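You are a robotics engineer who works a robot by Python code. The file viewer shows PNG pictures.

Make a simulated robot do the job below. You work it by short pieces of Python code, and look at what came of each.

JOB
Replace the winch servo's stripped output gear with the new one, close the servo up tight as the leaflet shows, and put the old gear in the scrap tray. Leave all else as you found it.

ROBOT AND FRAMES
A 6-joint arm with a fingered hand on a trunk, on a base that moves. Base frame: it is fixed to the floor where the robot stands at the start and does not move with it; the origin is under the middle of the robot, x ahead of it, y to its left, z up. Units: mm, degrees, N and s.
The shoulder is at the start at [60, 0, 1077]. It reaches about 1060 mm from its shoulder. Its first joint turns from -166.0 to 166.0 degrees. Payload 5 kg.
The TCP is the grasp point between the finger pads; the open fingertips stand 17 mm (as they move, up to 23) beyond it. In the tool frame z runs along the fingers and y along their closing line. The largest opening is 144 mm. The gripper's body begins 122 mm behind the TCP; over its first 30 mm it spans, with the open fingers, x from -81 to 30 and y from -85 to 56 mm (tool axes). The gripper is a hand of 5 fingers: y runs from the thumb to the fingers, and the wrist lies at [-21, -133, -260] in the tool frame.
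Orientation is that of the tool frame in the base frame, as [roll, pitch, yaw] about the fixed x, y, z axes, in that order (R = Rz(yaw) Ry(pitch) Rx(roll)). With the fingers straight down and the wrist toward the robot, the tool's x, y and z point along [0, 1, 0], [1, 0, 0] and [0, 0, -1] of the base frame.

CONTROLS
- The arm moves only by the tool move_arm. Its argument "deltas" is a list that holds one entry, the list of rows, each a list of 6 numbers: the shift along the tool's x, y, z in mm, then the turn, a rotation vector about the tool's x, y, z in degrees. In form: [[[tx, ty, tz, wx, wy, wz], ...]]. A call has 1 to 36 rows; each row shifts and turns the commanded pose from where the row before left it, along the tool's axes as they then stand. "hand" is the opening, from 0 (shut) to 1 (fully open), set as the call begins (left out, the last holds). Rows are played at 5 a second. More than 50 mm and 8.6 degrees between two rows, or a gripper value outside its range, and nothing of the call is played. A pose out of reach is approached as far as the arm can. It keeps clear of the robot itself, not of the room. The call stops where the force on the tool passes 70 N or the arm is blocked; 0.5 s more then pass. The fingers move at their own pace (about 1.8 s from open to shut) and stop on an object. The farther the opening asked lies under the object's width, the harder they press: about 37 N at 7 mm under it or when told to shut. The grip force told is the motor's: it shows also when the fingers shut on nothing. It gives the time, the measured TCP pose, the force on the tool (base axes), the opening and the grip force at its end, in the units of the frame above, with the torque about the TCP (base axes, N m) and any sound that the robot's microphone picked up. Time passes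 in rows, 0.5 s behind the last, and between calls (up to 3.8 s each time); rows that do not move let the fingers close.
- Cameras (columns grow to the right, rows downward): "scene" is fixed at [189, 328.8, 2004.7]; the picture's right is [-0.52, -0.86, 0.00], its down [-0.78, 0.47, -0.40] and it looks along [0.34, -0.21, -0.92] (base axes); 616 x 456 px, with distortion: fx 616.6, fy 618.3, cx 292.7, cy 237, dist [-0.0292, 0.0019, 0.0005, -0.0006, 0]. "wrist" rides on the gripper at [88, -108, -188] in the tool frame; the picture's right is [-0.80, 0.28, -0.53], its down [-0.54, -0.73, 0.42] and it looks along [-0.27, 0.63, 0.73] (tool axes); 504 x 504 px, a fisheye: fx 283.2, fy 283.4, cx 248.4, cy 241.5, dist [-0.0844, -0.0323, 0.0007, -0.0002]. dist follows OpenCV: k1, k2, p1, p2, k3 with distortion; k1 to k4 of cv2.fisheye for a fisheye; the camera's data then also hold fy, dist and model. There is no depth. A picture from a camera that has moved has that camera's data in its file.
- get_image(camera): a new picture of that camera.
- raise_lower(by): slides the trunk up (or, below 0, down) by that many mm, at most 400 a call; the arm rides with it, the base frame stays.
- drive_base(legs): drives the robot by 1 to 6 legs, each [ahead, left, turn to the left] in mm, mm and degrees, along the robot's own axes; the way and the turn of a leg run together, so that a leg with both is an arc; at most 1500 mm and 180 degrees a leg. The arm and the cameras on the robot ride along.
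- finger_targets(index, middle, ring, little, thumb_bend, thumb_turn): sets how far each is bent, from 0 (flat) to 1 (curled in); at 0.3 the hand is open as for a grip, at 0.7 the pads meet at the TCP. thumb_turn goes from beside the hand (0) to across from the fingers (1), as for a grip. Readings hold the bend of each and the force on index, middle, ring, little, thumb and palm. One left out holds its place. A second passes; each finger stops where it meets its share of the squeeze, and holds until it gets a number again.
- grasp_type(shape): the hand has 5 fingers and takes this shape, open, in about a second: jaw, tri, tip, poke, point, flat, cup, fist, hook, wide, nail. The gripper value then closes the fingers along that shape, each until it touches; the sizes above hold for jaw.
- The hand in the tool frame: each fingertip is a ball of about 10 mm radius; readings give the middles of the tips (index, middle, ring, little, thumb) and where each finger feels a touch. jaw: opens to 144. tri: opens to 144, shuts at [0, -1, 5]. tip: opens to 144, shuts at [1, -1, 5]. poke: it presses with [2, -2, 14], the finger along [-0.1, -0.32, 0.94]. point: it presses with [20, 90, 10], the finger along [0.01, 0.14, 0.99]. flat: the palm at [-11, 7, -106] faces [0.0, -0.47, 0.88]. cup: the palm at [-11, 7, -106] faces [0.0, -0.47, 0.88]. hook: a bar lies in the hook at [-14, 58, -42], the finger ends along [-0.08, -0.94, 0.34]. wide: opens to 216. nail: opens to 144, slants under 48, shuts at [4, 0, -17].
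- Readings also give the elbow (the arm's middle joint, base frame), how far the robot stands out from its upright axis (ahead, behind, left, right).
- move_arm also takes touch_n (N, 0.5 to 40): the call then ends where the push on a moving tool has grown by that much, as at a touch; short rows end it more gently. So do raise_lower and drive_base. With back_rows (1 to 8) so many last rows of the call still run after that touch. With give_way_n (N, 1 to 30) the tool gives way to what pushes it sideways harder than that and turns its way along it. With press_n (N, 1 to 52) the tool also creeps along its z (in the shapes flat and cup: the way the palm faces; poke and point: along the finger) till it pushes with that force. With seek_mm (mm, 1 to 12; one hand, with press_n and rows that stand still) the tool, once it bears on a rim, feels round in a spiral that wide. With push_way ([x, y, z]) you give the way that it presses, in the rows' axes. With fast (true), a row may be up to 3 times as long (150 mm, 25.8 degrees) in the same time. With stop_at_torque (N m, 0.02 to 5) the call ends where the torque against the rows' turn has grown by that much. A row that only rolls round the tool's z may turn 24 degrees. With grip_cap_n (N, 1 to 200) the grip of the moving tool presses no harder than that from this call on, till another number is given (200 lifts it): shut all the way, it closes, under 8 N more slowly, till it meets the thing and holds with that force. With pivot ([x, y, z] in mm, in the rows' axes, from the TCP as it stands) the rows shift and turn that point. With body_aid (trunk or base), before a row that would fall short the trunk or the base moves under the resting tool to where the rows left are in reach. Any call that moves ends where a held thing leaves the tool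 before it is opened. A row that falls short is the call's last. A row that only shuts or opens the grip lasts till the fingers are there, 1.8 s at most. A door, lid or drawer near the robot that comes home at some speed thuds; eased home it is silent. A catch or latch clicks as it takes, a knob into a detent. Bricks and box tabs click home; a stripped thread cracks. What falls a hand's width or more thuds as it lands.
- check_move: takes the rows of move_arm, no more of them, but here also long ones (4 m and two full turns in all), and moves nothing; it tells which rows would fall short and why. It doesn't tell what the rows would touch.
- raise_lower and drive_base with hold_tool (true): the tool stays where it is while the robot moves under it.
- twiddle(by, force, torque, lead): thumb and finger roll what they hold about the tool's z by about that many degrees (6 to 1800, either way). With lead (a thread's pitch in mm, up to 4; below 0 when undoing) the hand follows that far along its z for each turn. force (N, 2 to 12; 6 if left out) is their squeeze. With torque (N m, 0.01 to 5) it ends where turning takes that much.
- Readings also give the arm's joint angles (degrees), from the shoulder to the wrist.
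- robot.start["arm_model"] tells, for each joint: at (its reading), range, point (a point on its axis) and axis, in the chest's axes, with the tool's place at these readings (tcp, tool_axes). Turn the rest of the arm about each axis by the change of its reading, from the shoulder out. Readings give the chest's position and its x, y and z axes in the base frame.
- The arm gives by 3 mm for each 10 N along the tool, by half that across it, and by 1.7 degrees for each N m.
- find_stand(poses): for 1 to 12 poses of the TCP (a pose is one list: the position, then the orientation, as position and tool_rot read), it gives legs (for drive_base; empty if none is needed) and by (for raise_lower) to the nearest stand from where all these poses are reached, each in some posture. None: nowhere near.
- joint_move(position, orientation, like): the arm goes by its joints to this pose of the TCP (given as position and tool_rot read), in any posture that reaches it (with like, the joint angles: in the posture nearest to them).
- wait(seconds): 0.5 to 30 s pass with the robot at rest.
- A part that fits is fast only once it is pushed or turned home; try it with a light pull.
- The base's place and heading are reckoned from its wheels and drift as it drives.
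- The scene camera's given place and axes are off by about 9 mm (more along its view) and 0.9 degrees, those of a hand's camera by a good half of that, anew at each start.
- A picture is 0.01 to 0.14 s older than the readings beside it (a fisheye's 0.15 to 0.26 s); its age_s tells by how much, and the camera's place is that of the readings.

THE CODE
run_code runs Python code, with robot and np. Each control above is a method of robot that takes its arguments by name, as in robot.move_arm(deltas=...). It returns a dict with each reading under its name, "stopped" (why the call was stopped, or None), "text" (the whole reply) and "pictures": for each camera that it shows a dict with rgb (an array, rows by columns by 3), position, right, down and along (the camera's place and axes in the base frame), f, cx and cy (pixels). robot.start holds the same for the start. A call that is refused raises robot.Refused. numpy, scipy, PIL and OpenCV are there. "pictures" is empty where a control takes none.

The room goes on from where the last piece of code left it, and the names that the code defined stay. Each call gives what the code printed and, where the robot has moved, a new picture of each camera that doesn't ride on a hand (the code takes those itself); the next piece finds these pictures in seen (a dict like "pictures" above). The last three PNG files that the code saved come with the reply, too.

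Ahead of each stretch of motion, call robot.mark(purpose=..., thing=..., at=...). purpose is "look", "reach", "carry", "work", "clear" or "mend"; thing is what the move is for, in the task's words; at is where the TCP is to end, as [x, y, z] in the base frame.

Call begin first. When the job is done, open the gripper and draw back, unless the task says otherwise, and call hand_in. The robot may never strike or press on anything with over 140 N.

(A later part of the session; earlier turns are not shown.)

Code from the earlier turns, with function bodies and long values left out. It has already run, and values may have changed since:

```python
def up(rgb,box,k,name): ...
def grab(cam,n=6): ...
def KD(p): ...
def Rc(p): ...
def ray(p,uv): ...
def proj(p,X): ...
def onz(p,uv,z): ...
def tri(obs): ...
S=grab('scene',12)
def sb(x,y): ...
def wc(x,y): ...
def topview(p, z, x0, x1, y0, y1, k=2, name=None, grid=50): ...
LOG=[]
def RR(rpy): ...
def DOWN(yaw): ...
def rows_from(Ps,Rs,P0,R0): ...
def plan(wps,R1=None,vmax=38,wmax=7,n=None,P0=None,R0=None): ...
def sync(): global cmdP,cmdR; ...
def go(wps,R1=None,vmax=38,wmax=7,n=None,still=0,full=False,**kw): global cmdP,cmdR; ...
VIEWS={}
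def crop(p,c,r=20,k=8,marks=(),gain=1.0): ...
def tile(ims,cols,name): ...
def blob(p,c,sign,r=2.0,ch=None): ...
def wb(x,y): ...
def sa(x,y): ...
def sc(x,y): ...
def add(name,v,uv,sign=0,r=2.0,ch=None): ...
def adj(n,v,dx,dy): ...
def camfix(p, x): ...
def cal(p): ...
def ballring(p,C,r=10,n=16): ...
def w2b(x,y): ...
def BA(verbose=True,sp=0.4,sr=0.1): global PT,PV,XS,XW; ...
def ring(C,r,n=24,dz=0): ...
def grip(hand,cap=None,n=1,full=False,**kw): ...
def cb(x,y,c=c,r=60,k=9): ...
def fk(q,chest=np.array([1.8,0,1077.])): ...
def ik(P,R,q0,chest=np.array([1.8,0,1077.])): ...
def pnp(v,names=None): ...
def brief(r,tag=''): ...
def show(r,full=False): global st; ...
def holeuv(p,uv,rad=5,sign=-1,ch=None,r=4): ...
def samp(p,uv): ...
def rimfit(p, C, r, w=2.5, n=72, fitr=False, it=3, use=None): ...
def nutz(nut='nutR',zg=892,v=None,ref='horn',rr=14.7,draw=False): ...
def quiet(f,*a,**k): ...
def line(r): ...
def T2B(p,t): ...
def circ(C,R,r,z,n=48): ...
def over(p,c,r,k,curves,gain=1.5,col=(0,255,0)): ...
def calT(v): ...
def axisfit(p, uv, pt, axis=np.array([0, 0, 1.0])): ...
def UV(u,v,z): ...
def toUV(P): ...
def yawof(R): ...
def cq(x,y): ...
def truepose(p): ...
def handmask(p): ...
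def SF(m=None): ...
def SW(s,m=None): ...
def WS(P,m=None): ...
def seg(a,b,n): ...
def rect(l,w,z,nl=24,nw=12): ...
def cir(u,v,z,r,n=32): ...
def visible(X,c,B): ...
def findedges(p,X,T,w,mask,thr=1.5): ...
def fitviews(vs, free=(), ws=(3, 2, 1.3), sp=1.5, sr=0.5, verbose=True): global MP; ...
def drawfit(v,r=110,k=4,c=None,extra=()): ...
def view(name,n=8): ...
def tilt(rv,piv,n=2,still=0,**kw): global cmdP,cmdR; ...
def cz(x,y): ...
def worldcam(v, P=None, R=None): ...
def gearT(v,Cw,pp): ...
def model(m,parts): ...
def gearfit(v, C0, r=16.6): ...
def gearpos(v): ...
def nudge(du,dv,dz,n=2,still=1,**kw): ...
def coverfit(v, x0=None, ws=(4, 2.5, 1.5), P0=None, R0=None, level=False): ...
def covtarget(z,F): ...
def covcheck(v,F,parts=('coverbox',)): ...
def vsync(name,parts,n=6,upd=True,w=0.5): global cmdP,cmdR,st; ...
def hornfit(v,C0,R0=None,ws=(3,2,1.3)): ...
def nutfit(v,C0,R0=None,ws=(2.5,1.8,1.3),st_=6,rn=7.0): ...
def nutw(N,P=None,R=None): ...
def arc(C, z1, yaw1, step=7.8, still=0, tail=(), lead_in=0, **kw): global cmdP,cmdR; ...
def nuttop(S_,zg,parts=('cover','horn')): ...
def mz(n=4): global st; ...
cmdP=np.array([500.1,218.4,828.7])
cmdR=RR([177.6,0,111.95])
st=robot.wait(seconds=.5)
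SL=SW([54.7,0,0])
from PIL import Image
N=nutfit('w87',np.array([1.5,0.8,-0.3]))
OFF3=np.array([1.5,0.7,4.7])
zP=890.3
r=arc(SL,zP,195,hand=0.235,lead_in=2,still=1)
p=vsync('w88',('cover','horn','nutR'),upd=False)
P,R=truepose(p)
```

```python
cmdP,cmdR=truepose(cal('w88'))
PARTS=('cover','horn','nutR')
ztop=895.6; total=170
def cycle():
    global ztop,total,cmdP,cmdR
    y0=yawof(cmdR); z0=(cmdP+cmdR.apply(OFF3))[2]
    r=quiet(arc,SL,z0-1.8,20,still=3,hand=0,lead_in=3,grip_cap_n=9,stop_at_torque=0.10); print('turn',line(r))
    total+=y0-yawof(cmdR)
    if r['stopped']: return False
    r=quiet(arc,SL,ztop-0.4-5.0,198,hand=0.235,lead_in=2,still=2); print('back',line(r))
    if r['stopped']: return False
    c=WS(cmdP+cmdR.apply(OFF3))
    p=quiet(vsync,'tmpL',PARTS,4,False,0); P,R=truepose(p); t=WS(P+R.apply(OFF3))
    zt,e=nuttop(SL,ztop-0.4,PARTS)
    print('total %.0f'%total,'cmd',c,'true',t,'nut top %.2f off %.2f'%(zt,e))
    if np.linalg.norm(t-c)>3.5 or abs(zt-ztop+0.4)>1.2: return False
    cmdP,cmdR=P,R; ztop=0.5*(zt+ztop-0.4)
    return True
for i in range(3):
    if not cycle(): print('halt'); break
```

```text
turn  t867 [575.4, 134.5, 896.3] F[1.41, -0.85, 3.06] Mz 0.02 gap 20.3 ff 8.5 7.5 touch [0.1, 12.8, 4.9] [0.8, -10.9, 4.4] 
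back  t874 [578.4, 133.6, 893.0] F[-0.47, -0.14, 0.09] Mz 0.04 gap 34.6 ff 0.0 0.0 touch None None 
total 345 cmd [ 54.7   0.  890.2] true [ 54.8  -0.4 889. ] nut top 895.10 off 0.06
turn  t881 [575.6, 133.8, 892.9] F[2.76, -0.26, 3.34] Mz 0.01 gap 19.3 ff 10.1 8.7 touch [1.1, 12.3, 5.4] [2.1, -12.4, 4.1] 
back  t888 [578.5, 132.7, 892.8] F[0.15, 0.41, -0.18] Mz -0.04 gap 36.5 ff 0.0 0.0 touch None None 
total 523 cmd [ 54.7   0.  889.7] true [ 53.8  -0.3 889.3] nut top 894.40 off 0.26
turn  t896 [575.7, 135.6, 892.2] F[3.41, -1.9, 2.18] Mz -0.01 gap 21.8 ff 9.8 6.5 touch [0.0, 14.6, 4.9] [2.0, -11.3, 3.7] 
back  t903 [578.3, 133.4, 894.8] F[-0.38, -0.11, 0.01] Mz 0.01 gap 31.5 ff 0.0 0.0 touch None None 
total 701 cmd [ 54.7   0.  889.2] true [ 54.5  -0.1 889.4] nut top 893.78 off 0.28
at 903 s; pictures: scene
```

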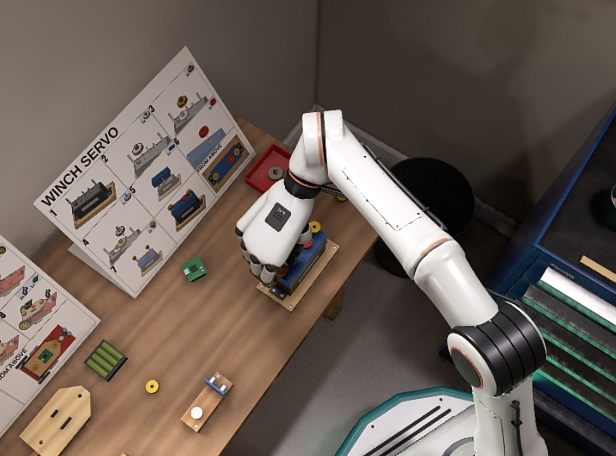

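```python
def cycle():
    global ztop,total,cmdP,cmdR
    y0=yawof(cmdR); z0=(cmdP+cmdR.apply(OFF3))[2]
    r=quiet(arc,SL,z0-1.2,20,still=3,hand=0,lead_in=3,grip_cap_n=9,stop_at_torque=0.10); print('turn',line(r))
    total+=y0-yawof(cmdR)
    if r['stopped'] or r['moment'][2]>0.075: return False
    r=quiet(arc,SL,ztop-0.4-5.0,198,hand=0.235,lead_in=2,still=2); print('back',line(r))
    if r['stopped']: return False
    c=WS(cmdP+cmdR.apply(OFF3))
    p=quiet(vsync,'tmpL',PARTS,4,False,0); P,R=truepose(p); t=WS(P+R.apply(OFF3))
    zt,e=nuttop(SL,ztop-0.4,PARTS)
    print('total %.0f'%total,'cmd',c,'true',t,'nut top %.2f off %.2f'%(zt,e))
    if np.linalg.norm(t-c)>3.5 or abs(zt-ztop+0.4)>1.2: return False
    cmdP,cmdR=P,R; ztop=0.5*(zt+ztop-0.4)
    return True
for i in range(3):
    if not cycle(): print('halt'); break
print(total, yawof(cmdR))
```

```text
turn  t910 [576.4, 134.8, 894.0] F[4.03, -0.64, 0.24] Mz 0.00 gap 20.4 ff 9.6 6.6 touch [-0.2, 13.1, 5.4] [1.2, -11.0, 4.1] 
back  t918 [578.7, 133.6, 894.8] F[-0.01, -0.34, 0.27] Mz 0.00 gap 33.5 ff 0.0 0.0 touch None None 
total 879 cmd [ 54.7   0.  888.6] true [ 55.1  -0.9 889.4] nut top 893.64 off 0.08
turn  t925 [576.3, 135.2, 893.8] F[3.53, -1.1, 0.43] Mz 0.03 gap 20.2 ff 9.0 6.5 touch [-0.1, 13.2, 6.4] [1.4, -11.0, 4.5] 
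back  t932 [579.6, 133.3, 893.9] F[0.03, -0.2, 0.19] Mz -0.01 gap 34.9 ff 0.1 0.1 touch None None 
total 1057 cmd [ 54.7   0.  888.2] true [ 54.8  -0.1 888.9] nut top 892.94 off 0.33
turn  t940 [576.5, 134.7, 894.2] F[2.73, 0.43, -0.07] Mz 0.02 gap 17.6 ff 9.4 8.5 touch [-0.3, 13.2, 6.1] [2.0, -11.7, 3.9] 
back  t946 [578.1, 132.7, 893.8] F[-0.68, 0.1, -0.43] Mz 0.00 gap 35.5 ff 0.0 0.0 touch None None 
total 1236 cmd [ 54.7   0.  887.7] true [ 54.5  -0.7 888.6] nut top 892.77 off 0.03
1235.683184621515 197.69265177819534
at 946 s; pictures: scene
```

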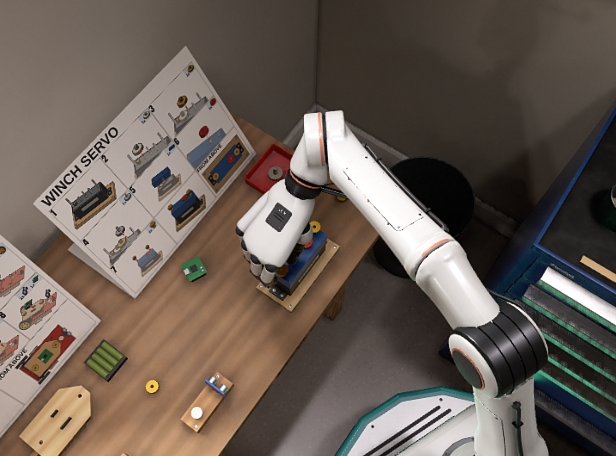

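```python
for r in LOG:
    if 735<r['time_s']<815 and r['finger_gap']<30 and 'finger forces' in r: print('%.0f'%r['time_s'],r['position'],r['tool_rot'][2],'Mz',r['moment'][2],'ff',r['finger forces'][0],r['finger forces'][4],(r['stopped'] or '')[:40])
ztop=892.5
print(cycle(), total, yawof(cmdR))
```

```text
742 [619.4, 33.9, 894.1] 75.0 Mz -0.03 ff 8.9 6.5 
751 [619.1, 33.9, 893.6] 75.3 Mz 0.02 ff 8.9 6.5 
759 [619.2, 34.5, 894.0] 75.0 Mz 0.03 ff 9.7 7.2 
768 [619.0, 32.8, 894.7] 75.0 Mz 0.01 ff 7.5 7.4 
777 [621.5, 33.9, 896.1] 75.1 Mz 0.03 ff 10.0 7.3 
785 [620.0, 32.9, 896.0] 75.0 Mz 0.01 ff 9.3 6.9 
794 [620.1, 32.7, 895.2] 75.1 Mz 0.03 ff 7.3 8.5 
803 [620.4, 33.2, 895.3] 75.2 Mz 0.05 ff 10.1 7.4 
812 [619.5, 34.6, 895.9] 75.2 Mz 0.11 ff 9.0 6.8 
812 [619.2, 34.6, 896.1] 75.3 Mz 0.09 ff 9.2 6.9 
turn  t954 [575.7, 133.3, 895.7] F[2.88, -0.12, -0.06] Mz 0.05 gap 20.6 ff 9.3 8.2 touch [0.2, 13.5, 5.1] [1.7, -11.7, 4.1] 
back  t961 [578.0, 133.2, 894.2] F[-0.32, -0.01, 0.13] Mz 0.00 gap 33.9 ff 0.0 0.0 touch None None 
total 1413 cmd [ 54.7   0.  887.1] true [ 54.1   0.4 888.9] nut top 892.26 off 0.17
True 1413.3758363997104 198.34835371999912
at 961 s; pictures: scene
```

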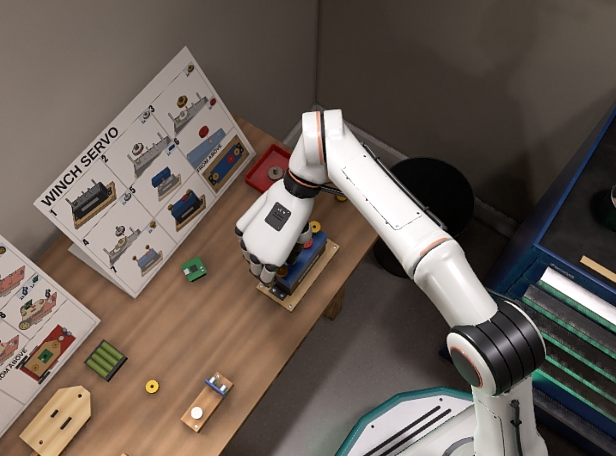

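```python
for r in LOG:
    if 812<r['time_s']<832 and r['finger_gap']<30 and 'finger forces' in r: print('%.0f'%r['time_s'],r['position'],r['tool_rot'][2],'Mz',r['moment'][2],'ff',r['finger forces'][0],r['finger forces'][4],(r['stopped'] or '')[:40])
y0=yawof(cmdR); z0=(cmdP+cmdR.apply(OFF3))[2]
r=quiet(arc,SL,z0-1.0,y0-110,step=4.0,still=2,hand=0,lead_in=4,grip_cap_n=16,stop_at_torque=0.15); print('turn',line(r))
total+=y0-yawof(cmdR); print(total,yawof(cmdR), r.get('sound'))
```

```text
812 [619.2, 34.6, 896.1] 75.3 Mz 0.09 ff 9.2 6.9 
818 [623.1, 32.3, 890.9] 139.7 Mz -0.02 ff 15.6 13.8 
824 [622.2, 28.8, 890.8] 109.0 Mz 0.12 ff 13.0 14.8 stopped in row 19: the torque grew by th
turn stopped in row 22: the torque grew by the amount asked; the commanded pose is now the measured one t967 [578.1, 134.0, 895.4] F[1.8, 2.4, -0.2] Mz 0.09 gap 16.6 ff 16.4 14.0 touch [-0.5, 12.3, 6.2] [1.4, -11.8, 4.1] {'stopped in row 22': 'the torque grew by the amount asked; the commanded pose is now the measured one'}
1477.1241901197095 134.6 None
at 967 s; pictures: scene
```

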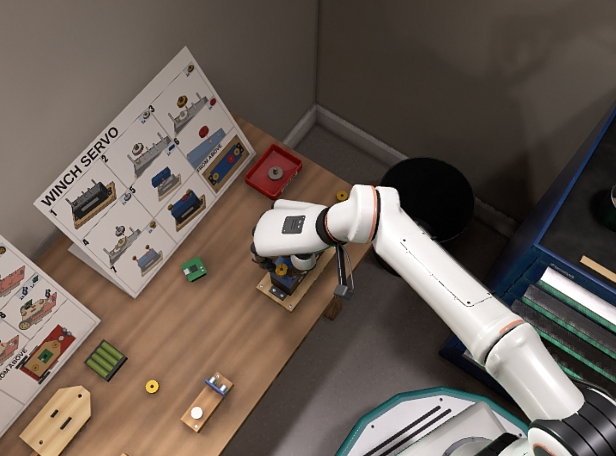

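```python
for r in LOG:
    if (r['time_s']<330) and r['finger_gap']<30 and 'finger forces' in r and r['position'][2]>880: print('%.0f'%r['time_s'],r['position'],r['tool_rot'][2],'Mz',r['moment'][2],'ff',r['finger forces'][0],r['finger forces'][4],(r['stopped'] or '')[:50])
print('...')
for r in LOG:
    if 812<r['time_s']<836: print('%.1f'%r['time_s'],r['position'],r['tool_rot'][2],'Mz',r['moment'][2],r['finger_gap'],(r['stopped'] or '')[:40])
p=grab('wrist',6)
Image.fromarray(np.clip(p['rgb'],0,255).astype(np.uint8)).resize((1008,1008),Image.LANCZOS).save('a.png')
```

```text
9 [621.4, 34.7, 891.8] 113.0 Mz -0.01 ff 5.5 6.0 
66 [625.6, 39.1, 901.8] -167.7 Mz -0.03 ff 7.9 6.4 the arm has no room for the strokes
72 [623.6, 33.3, 893.1] 113.1 Mz -0.02 ff 6.9 7.0 
75 [622.4, 35.1, 893.9] 159.9 Mz -0.05 ff 8.6 7.0 
80 [623.2, 32.1, 896.1] 112.9 Mz 0.02 ff 7.7 8.4 
84 [629.4, 36.6, 899.0] -160.7 Mz -0.34 ff 41.8 4.8 
86 [626.0, 33.6, 896.2] 155.0 Mz 0.04 ff 8.4 8.3 
97 [623.8, 32.9, 892.3] 75.9 Mz -0.01 ff 7.3 7.5 
101 [624.2, 35.3, 893.7] 155.3 Mz -0.01 ff 7.1 7.5 
111 [623.9, 34.8, 893.6] 155.2 Mz -0.02 ff 6.6 6.3 
121 [623.5, 35.2, 893.9] 154.9 Mz -0.03 ff 7.6 7.9 
131 [621.7, 36.0, 893.7] 155.0 Mz -0.02 ff 8.3 8.2 
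140 [623.8, 35.5, 895.0] 155.2 Mz -0.04 ff 7.5 7.3 
151 [624.0, 34.8, 894.8] 155.3 Mz -0.04 ff 7.8 8.5 
161 [623.4, 34.2, 894.1] 154.8 Mz -0.05 ff 7.9 8.0 
171 [623.6, 36.6, 894.4] 155.0 Mz -0.03 ff 7.1 7.7 
181 [624.7, 35.4, 894.8] 155.3 Mz -0.03 ff 7.1 7.5 
192 [623.6, 37.1, 895.1] 155.0 Mz -0.04 ff 9.1 7.5 
193 [623.1, 35.8, 895.4] 155.0 Mz -0.03 ff 8.4 7.1 
204 [624.5, 36.0, 897.1] 155.2 Mz -0.05 ff 6.6 6.2 
214 [623.6, 35.2, 897.4] 155.3 Mz -0.05 ff 7.4 7.0 
225 [623.9, 35.0, 897.5] 155.2 Mz -0.07 ff 7.0 7.3 
236 [623.6, 37.5, 897.9] 155.3 Mz -0.06 ff 7.9 9.0 
246 [623.6, 37.2, 897.3] 155.1 Mz -0.02 ff 8.0 7.2 
256 [622.6, 35.7, 898.2] 155.0 Mz -0.01 ff 9.2 7.3 
266 [624.9, 35.5, 897.7] 155.1 Mz 0.0 ff 8.4 7.5 
271 [625.0, 33.1, 896.6] 75.8 Mz 0.02 ff 0.0 0.1 
276 [624.5, 36.0, 898.5] 155.1 Mz -0.03 ff 8.0 7.2 
286 [625.5, 35.5, 899.6] 155.2 Mz -0.01 ff 6.9 7.0 
288 [623.9, 35.6, 926.2] 155.2 Mz 0.0 ff 5.9 6.2 
305 [576.9, 132.3, 892.4] 19.6 Mz -0.06 ff 12.1 11.8 
307 [576.9, 132.1, 892.4] 29.8 Mz -0.06 ff 11.0 11.2 
312 [579.3, 134.2, 894.4] -162.0 Mz -0.01 ff 8.9 6.7 
327 [577.1, 136.0, 896.0] -162.0 Mz 0.0 ff 7.5 7.6 
...
812.1 [619.2, 34.6, 896.1] 75.3 Mz 0.09 19.3 
816.1 [622.9, 31.8, 891.2] 139.8 Mz -0.02 36.3 
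818.0 [623.1, 32.3, 890.9] 139.7 Mz -0.02 20.1 
823.7 [622.2, 28.8, 890.8] 109.0 Mz 0.12 19.6 stopped in row 19: the torque grew by th
827.3 [622.5, 28.5, 891.1] 109.2 Mz 0.03 39.4 
831.0 [500.2, 218.0, 828.9] 111.9 Mz 0.0 39.4 
831.5 [499.9, 219.0, 829.5] 111.9 Mz -0.01 39.4 
833.2 [500.1, 215.0, 801.5] 113.0 Mz 0.0 32.0 
835.1 [500.1, 215.0, 801.4] 112.8 Mz 0.0 20.1
at 967 s; pictures: a.png
```

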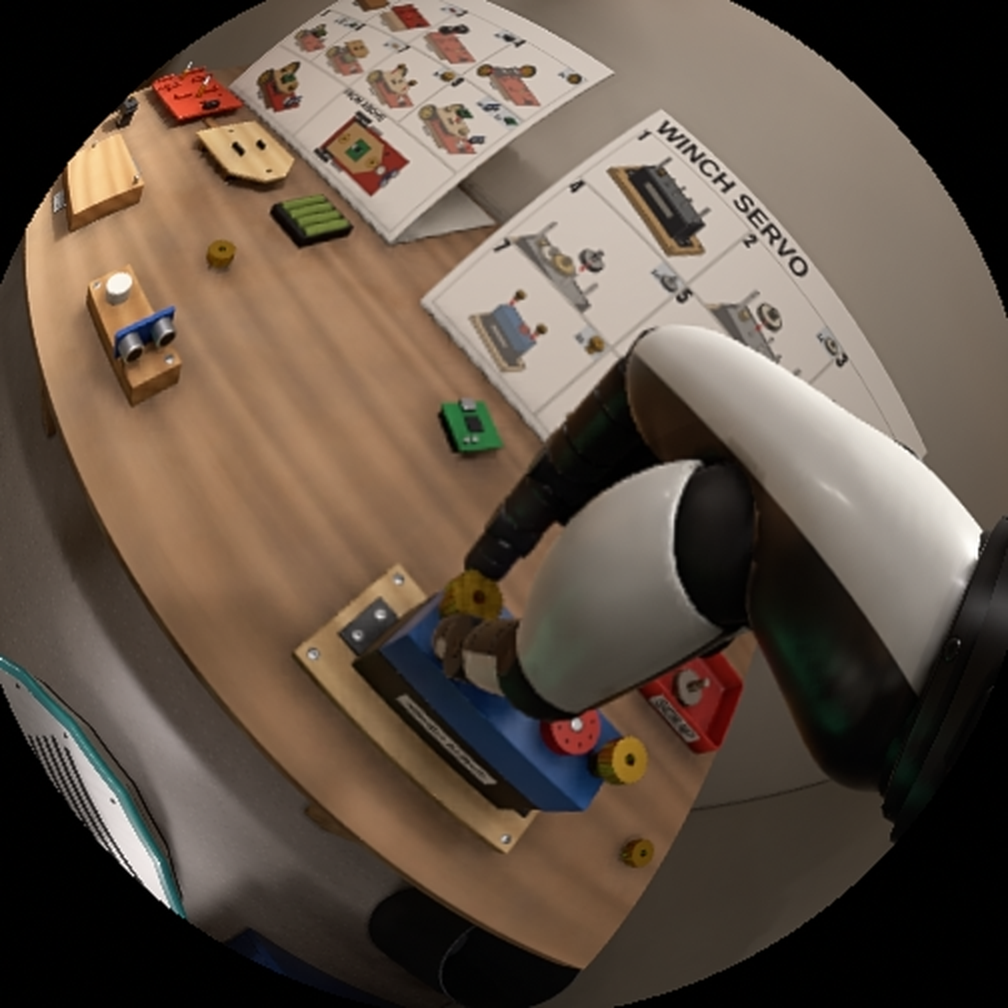

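```python
print(mz(3), line(st))
p=quiet(vsync,'w90',PARTS,6,False,0); P,R=truepose(p); print('true pinch',WS(P+R.apply(OFF3)),'cmd pinch',WS(cmdP+cmdR.apply(OFF3)), yawof(R), yawof(cmdR))
```

```text
0.09  t969 [578.1, 134.0, 895.4] F[2.05, 1.47, -0.01] Mz 0.09 gap 16.6 ff 16.3 13.9 touch [-0.4, 12.0, 6.4] [0.7, -12.0, 3.3] 
true pinch [ 55.7  -0.2 888.8] cmd pinch [ 56.2  -0.5 890.7] 134.88959653828354 134.6
at 969 s; pictures: scene
```

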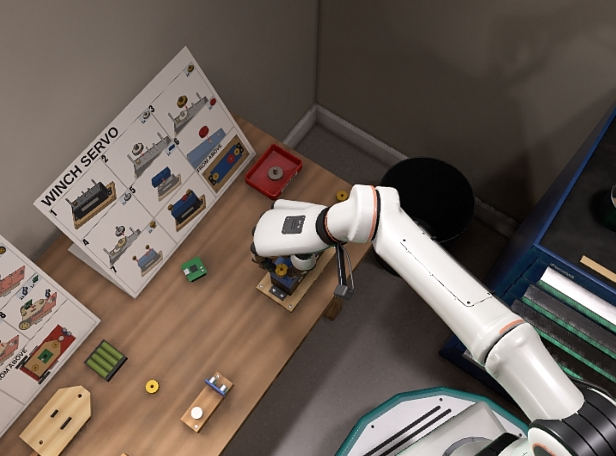

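```python
cmdP,cmdR=P,R
y0=yawof(cmdR); c0=cmdP+cmdR.apply(OFF3)
r=quiet(arc,0.5*(c0+SL),c0[2],y0-12,step=1.5,still=3,stop_at_torque=0.08); print('turn',line(r))
total+=y0-yawof(cmdR); print(total,yawof(cmdR)); print(r['text'][:900])
```

```text
turn  t973 [578.0, 133.9, 895.4] F[1.99, 4.02, 0.19] Mz 0.20 gap 16.0 ff 17.9 13.9 touch [-0.1, 12.5, 6.4] [1.3, -11.7, 4.0] 
1489.1241901197095 122.88959653828353
time_s: 973.2
position: [578.0, 133.9, 895.4]
tool_rot: [177.6, 0.2, 122.8]
wrist_force: [1.9, 3.7, -0.5]
mean force: [1.99, 4.02, 0.19]
moment: [0.07, 0.01, 0.2]
finger_gap: 16.0
grip_force: 16.1
shape: tip
bend: [0.63, 1.0, 1.0, 1.0, 0.65, 1.0]
finger forces: [17.9, 0.0, 0.1, 0.0, 13.9, 0.0]
fingertips: [[0.9, 18.9, 5.9], [-11.6, -3.1, -84.0], [-36.1, -6.0, -93.6], [-52.2, -8.4, -100.1], [0.4, -20.2, 4.1]]
touch: [[-0.1, 12.5, 6.4], -, -, -, [1.3, -11.7, 4.0]]
joint angles: [-5.2, -5.5, 0.0, 112.8, 15.1, 46.3, -55.6]
elbow: [62.8, 0.1, 1233.9]
joints allow a turn about the tool's z of: [170.0, -90.0]
trunk travel left (down, up): [-287.0, 303.0]
robot x, y, heading: [1.9, -3.1, -0.1]
stands out: [649.0, 319.0, 319.0, 319.0]
chest position: [-0.1, 1.1, 878.1]
chest axes: [[1.0, 0.0, -0.0008], [0.0, 1.0, -0.0008], [0.0008, 0.0008, 1.0]]
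at 973 s; pictures: scene
```

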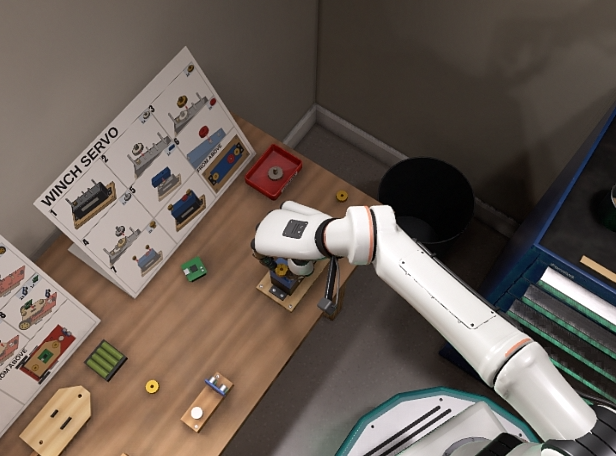

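```python
P1=cmdP+[0,0,55]; P2=np.array([520.,100.,1030.])
Ps,Rs=plan([P1,P2],DOWN(112.8),38,7,None)
print(robot.check_move(deltas=[rows_from(Ps,Rs,cmdP,cmdR)])['text'][:400])
robot.mark(purpose='clear',thing='left thumb nut',at=[float(x) for x in P2])
Ps=[cmdP+[0,0,z] for z in (0,0,0,3,12,30,55)]; Rs=[cmdR]*len(Ps)
r=robot.move_arm(deltas=[rows_from(Ps,Rs,cmdP,cmdR)],hand=0.3); st=r; LOG.append(r); print(line(r))
assert not r['stopped']
cmdP=Ps[-1]
pA=view('w91',6)
r=go([cmdP+[-10,-5,40],P2],R1=DOWN(112.8),vmax=25,still=3,hand=1.0)
p=view('w92',8)
Image.fromarray(np.clip(pA['rgb'],0,255).astype(np.uint8)).resize((1008,1008),Image.LANCZOS).save('a.png')
Image.fromarray(np.clip(p['rgb'],0,255).astype(np.uint8)).resize((1008,1008),Image.LANCZOS).save('b.png')
```

```text
every row is in reach
fingertips at the last pose, as now bent (base frame): [[535.0, 108.0, 1024.0], [519.0, 88.0, 1114.0], [526.0, 65.0, 1123.0], [530.0, 49.0, 1130.0], [499.0, 94.0, 1026.0]]
 t977 [576.4, 133.0, 949.7] F[0.3, 0.4, 0.1] Mz -0.01 gap 44.0 ff 0.1 0.1 touch None None 
 979.0 [517.3, 100.8, 1030.8] [179.7, -0.1, 112.2] F [-0.31, -0.13, 0.22] M [0.0, 0.0, 0.0] gap 131.9 ff (0.0, 0.1)
at 981 s; pictures: scene, a.png, b.png
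```

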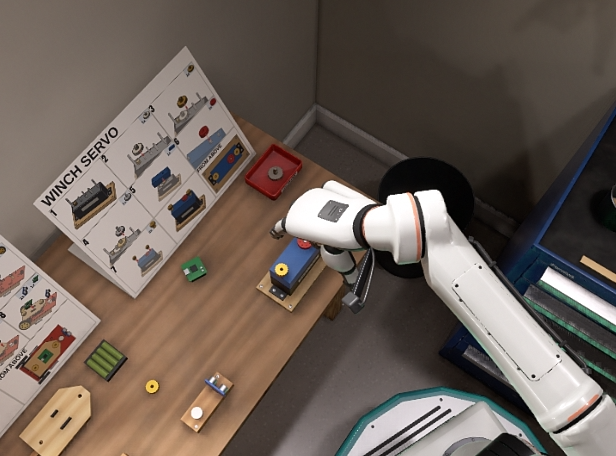

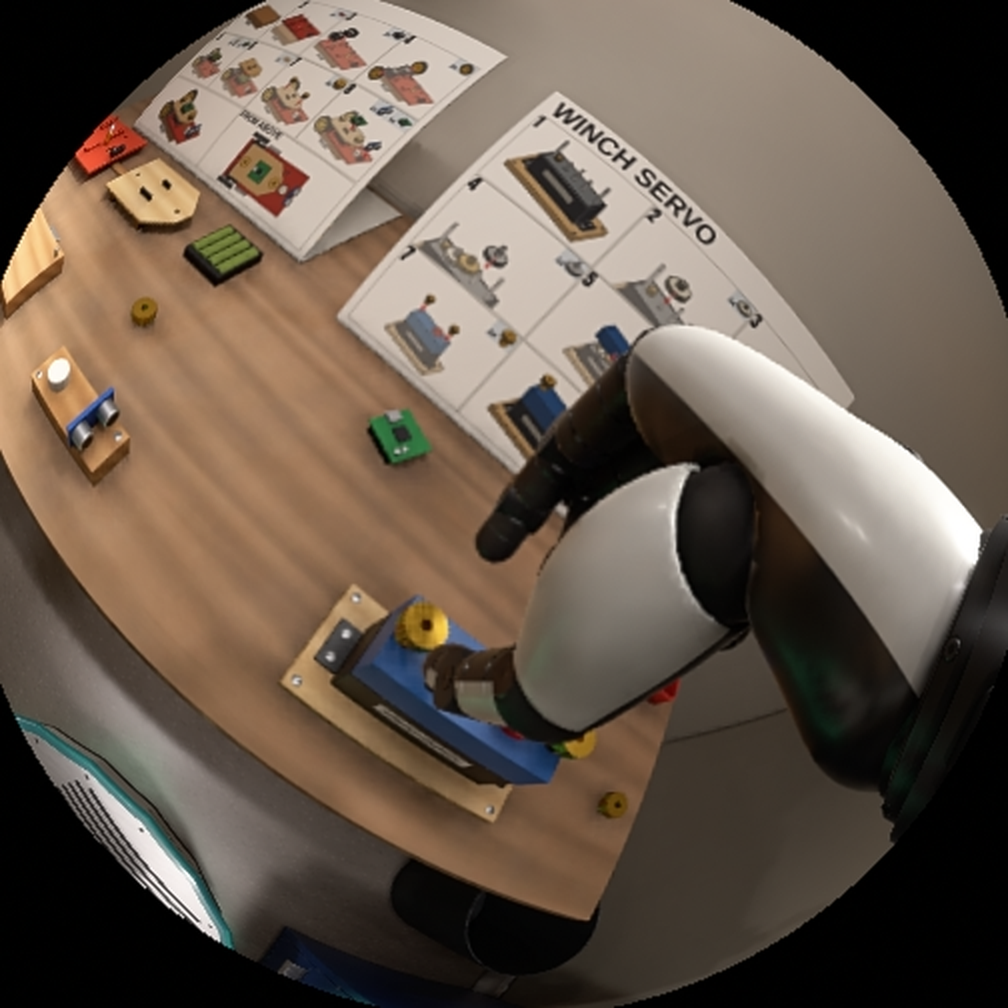

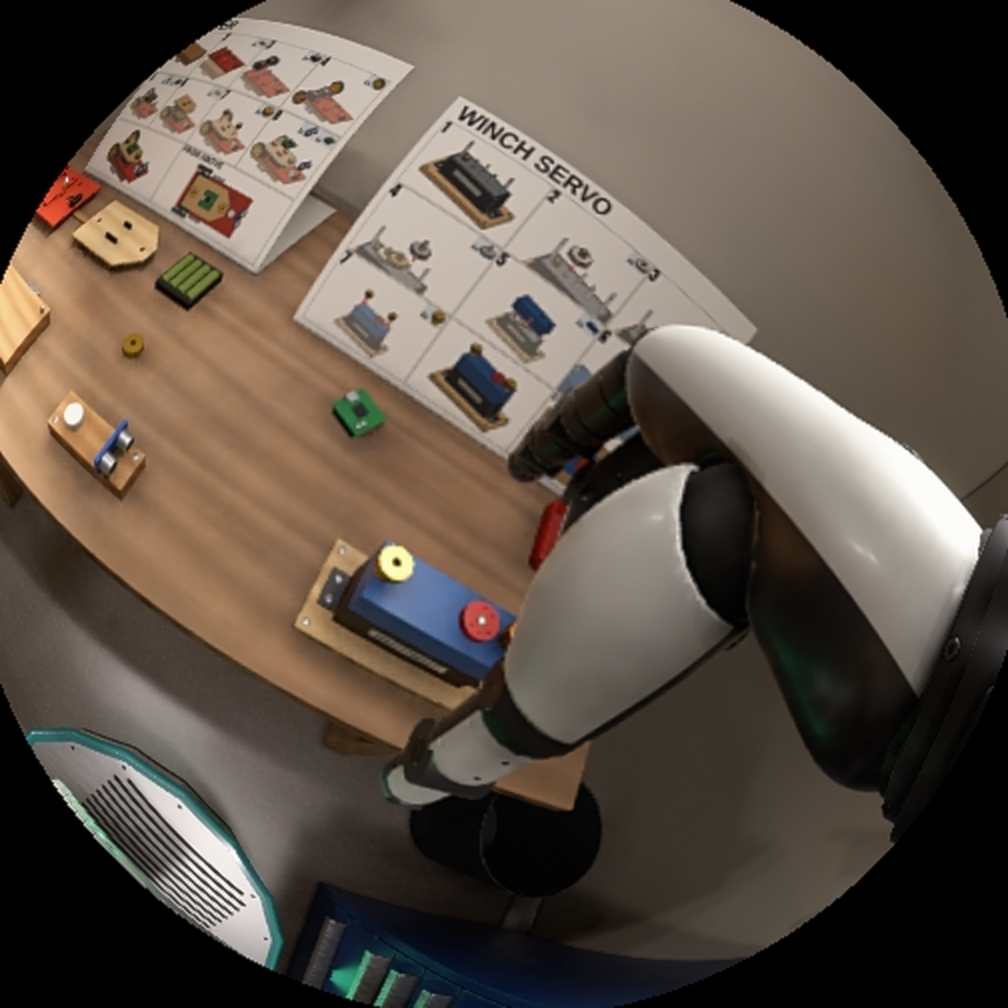

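```python
s=grab('scene',6)
A=np.clip(S['rgb'] if isinstance(S,dict) else S,0,255).astype(np.uint8); B=np.clip(s['rgb'],0,255).astype(np.uint8)
im=np.hstack([A[:,:420],B[:,:420]])
Image.fromarray(im).resize((1680,912),Image.LANCZOS).save('a.png')
try:
    quiet(fitviews,{'w92':('cover','horn')},ws=(4,2,1.3)); p=cal('w92')
    N,rr,E,q=rimfit(p,SL+[0,0,892.3],12.1,1.8); print('left nut top',axisfit(p,proj(p,N),SL))
except Exception as e: print('fit',e)
p=VIEWS['w92']; q=VIEWS['w88']
Image.fromarray(np.hstack([crop(p,np.array([215,310]),75,5,gain=1.3),crop(q,np.array([240,400]),100,3.75,gain=1.3)]).astype(np.uint8)).save('b.png')
print([ (round(r['time_s']),r[k]) for r in LOG for k in r if 'sound' in k.lower() and r[k]])
```

```text
left nut top [578.7 134.7 891.6]
[]
at 983 s; pictures: a.png, b.png
```

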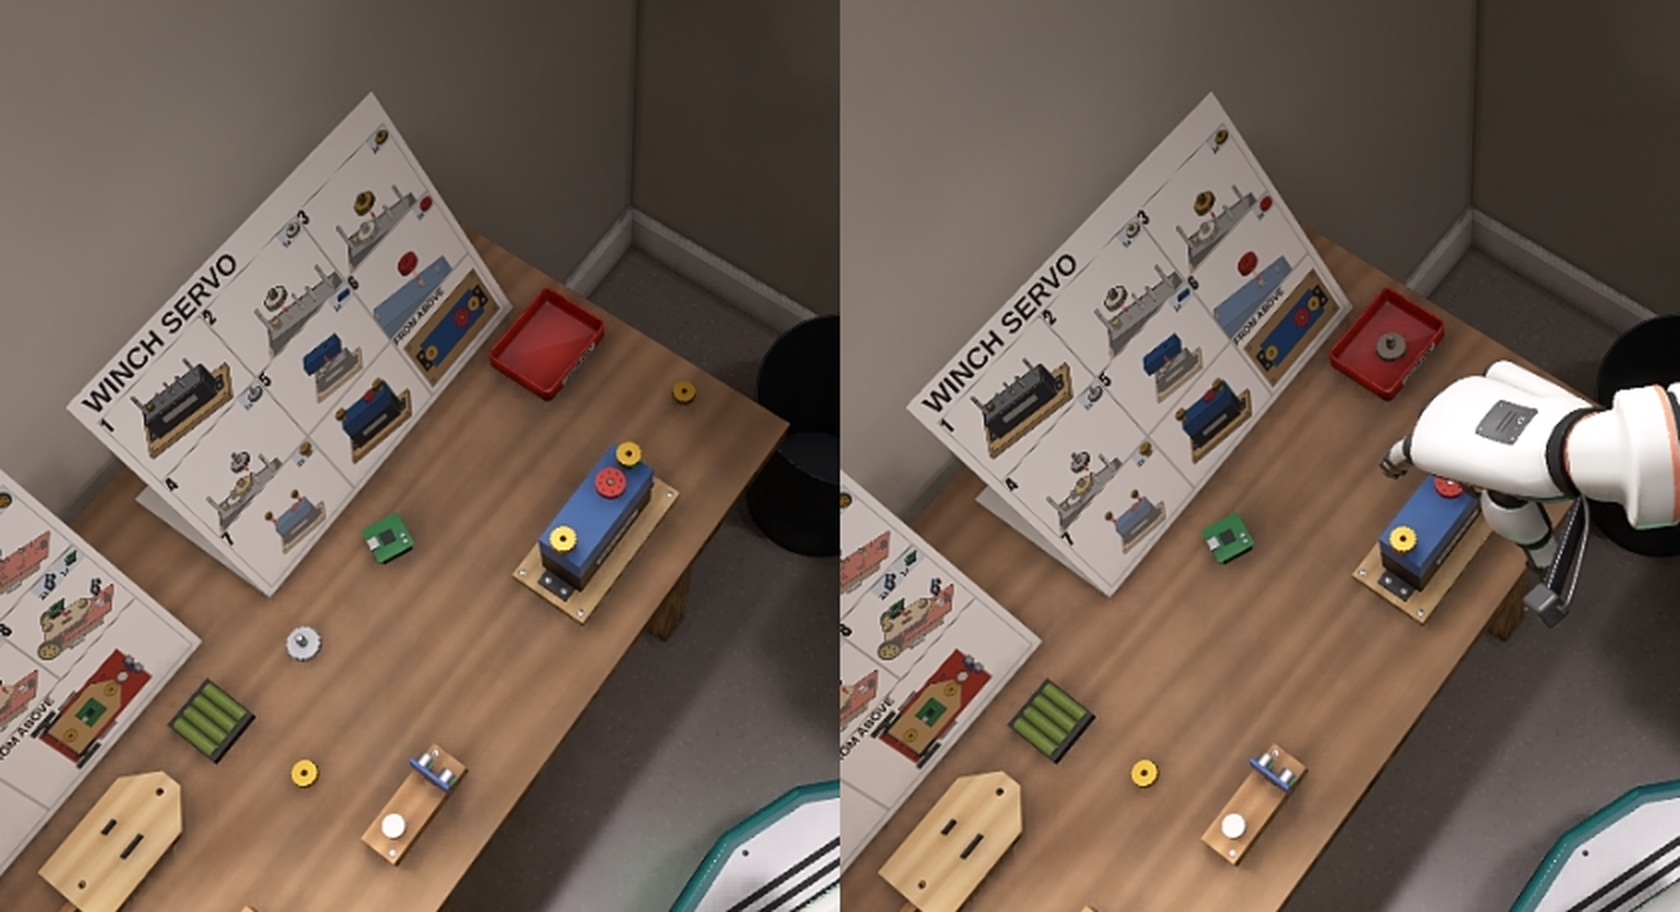

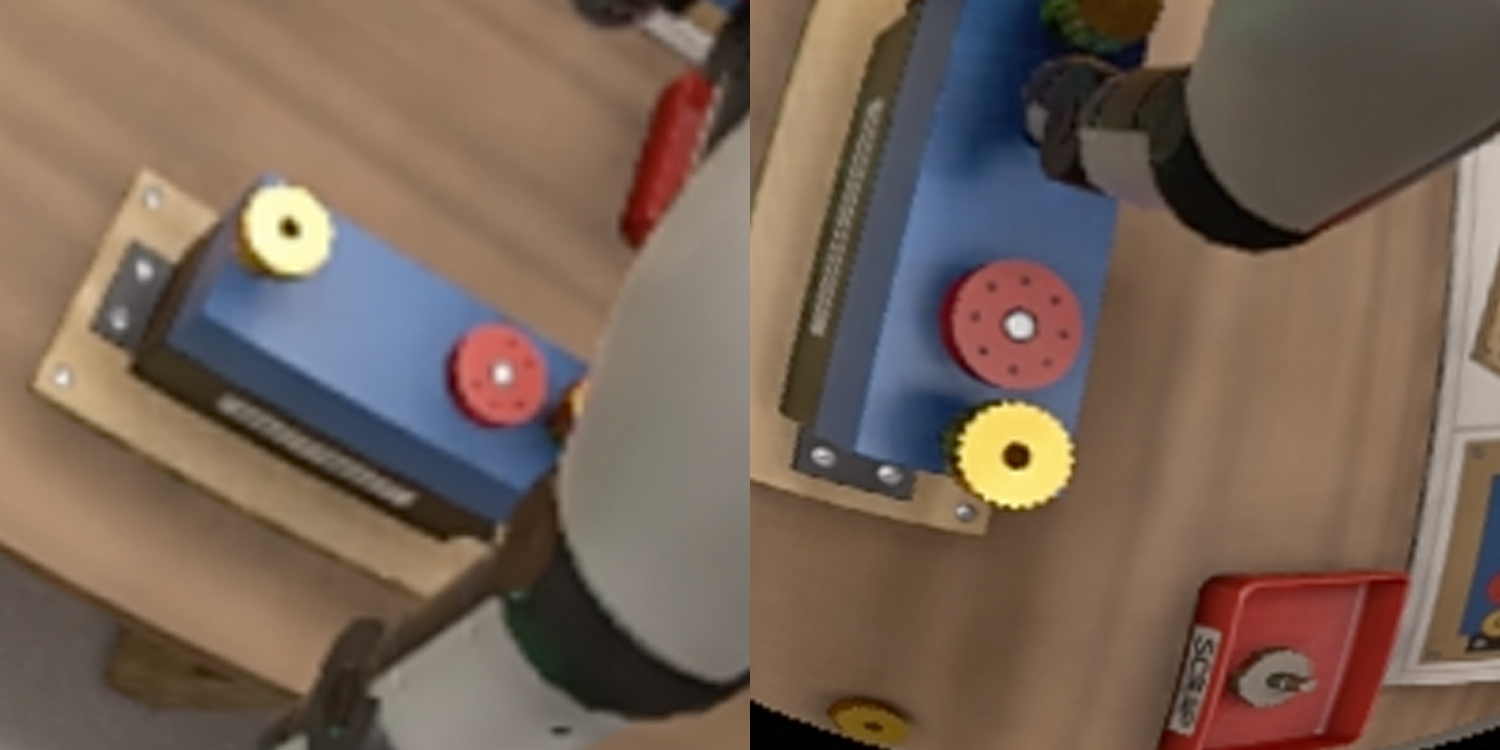

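Request:
hand_in()

```text
Handed in.
```

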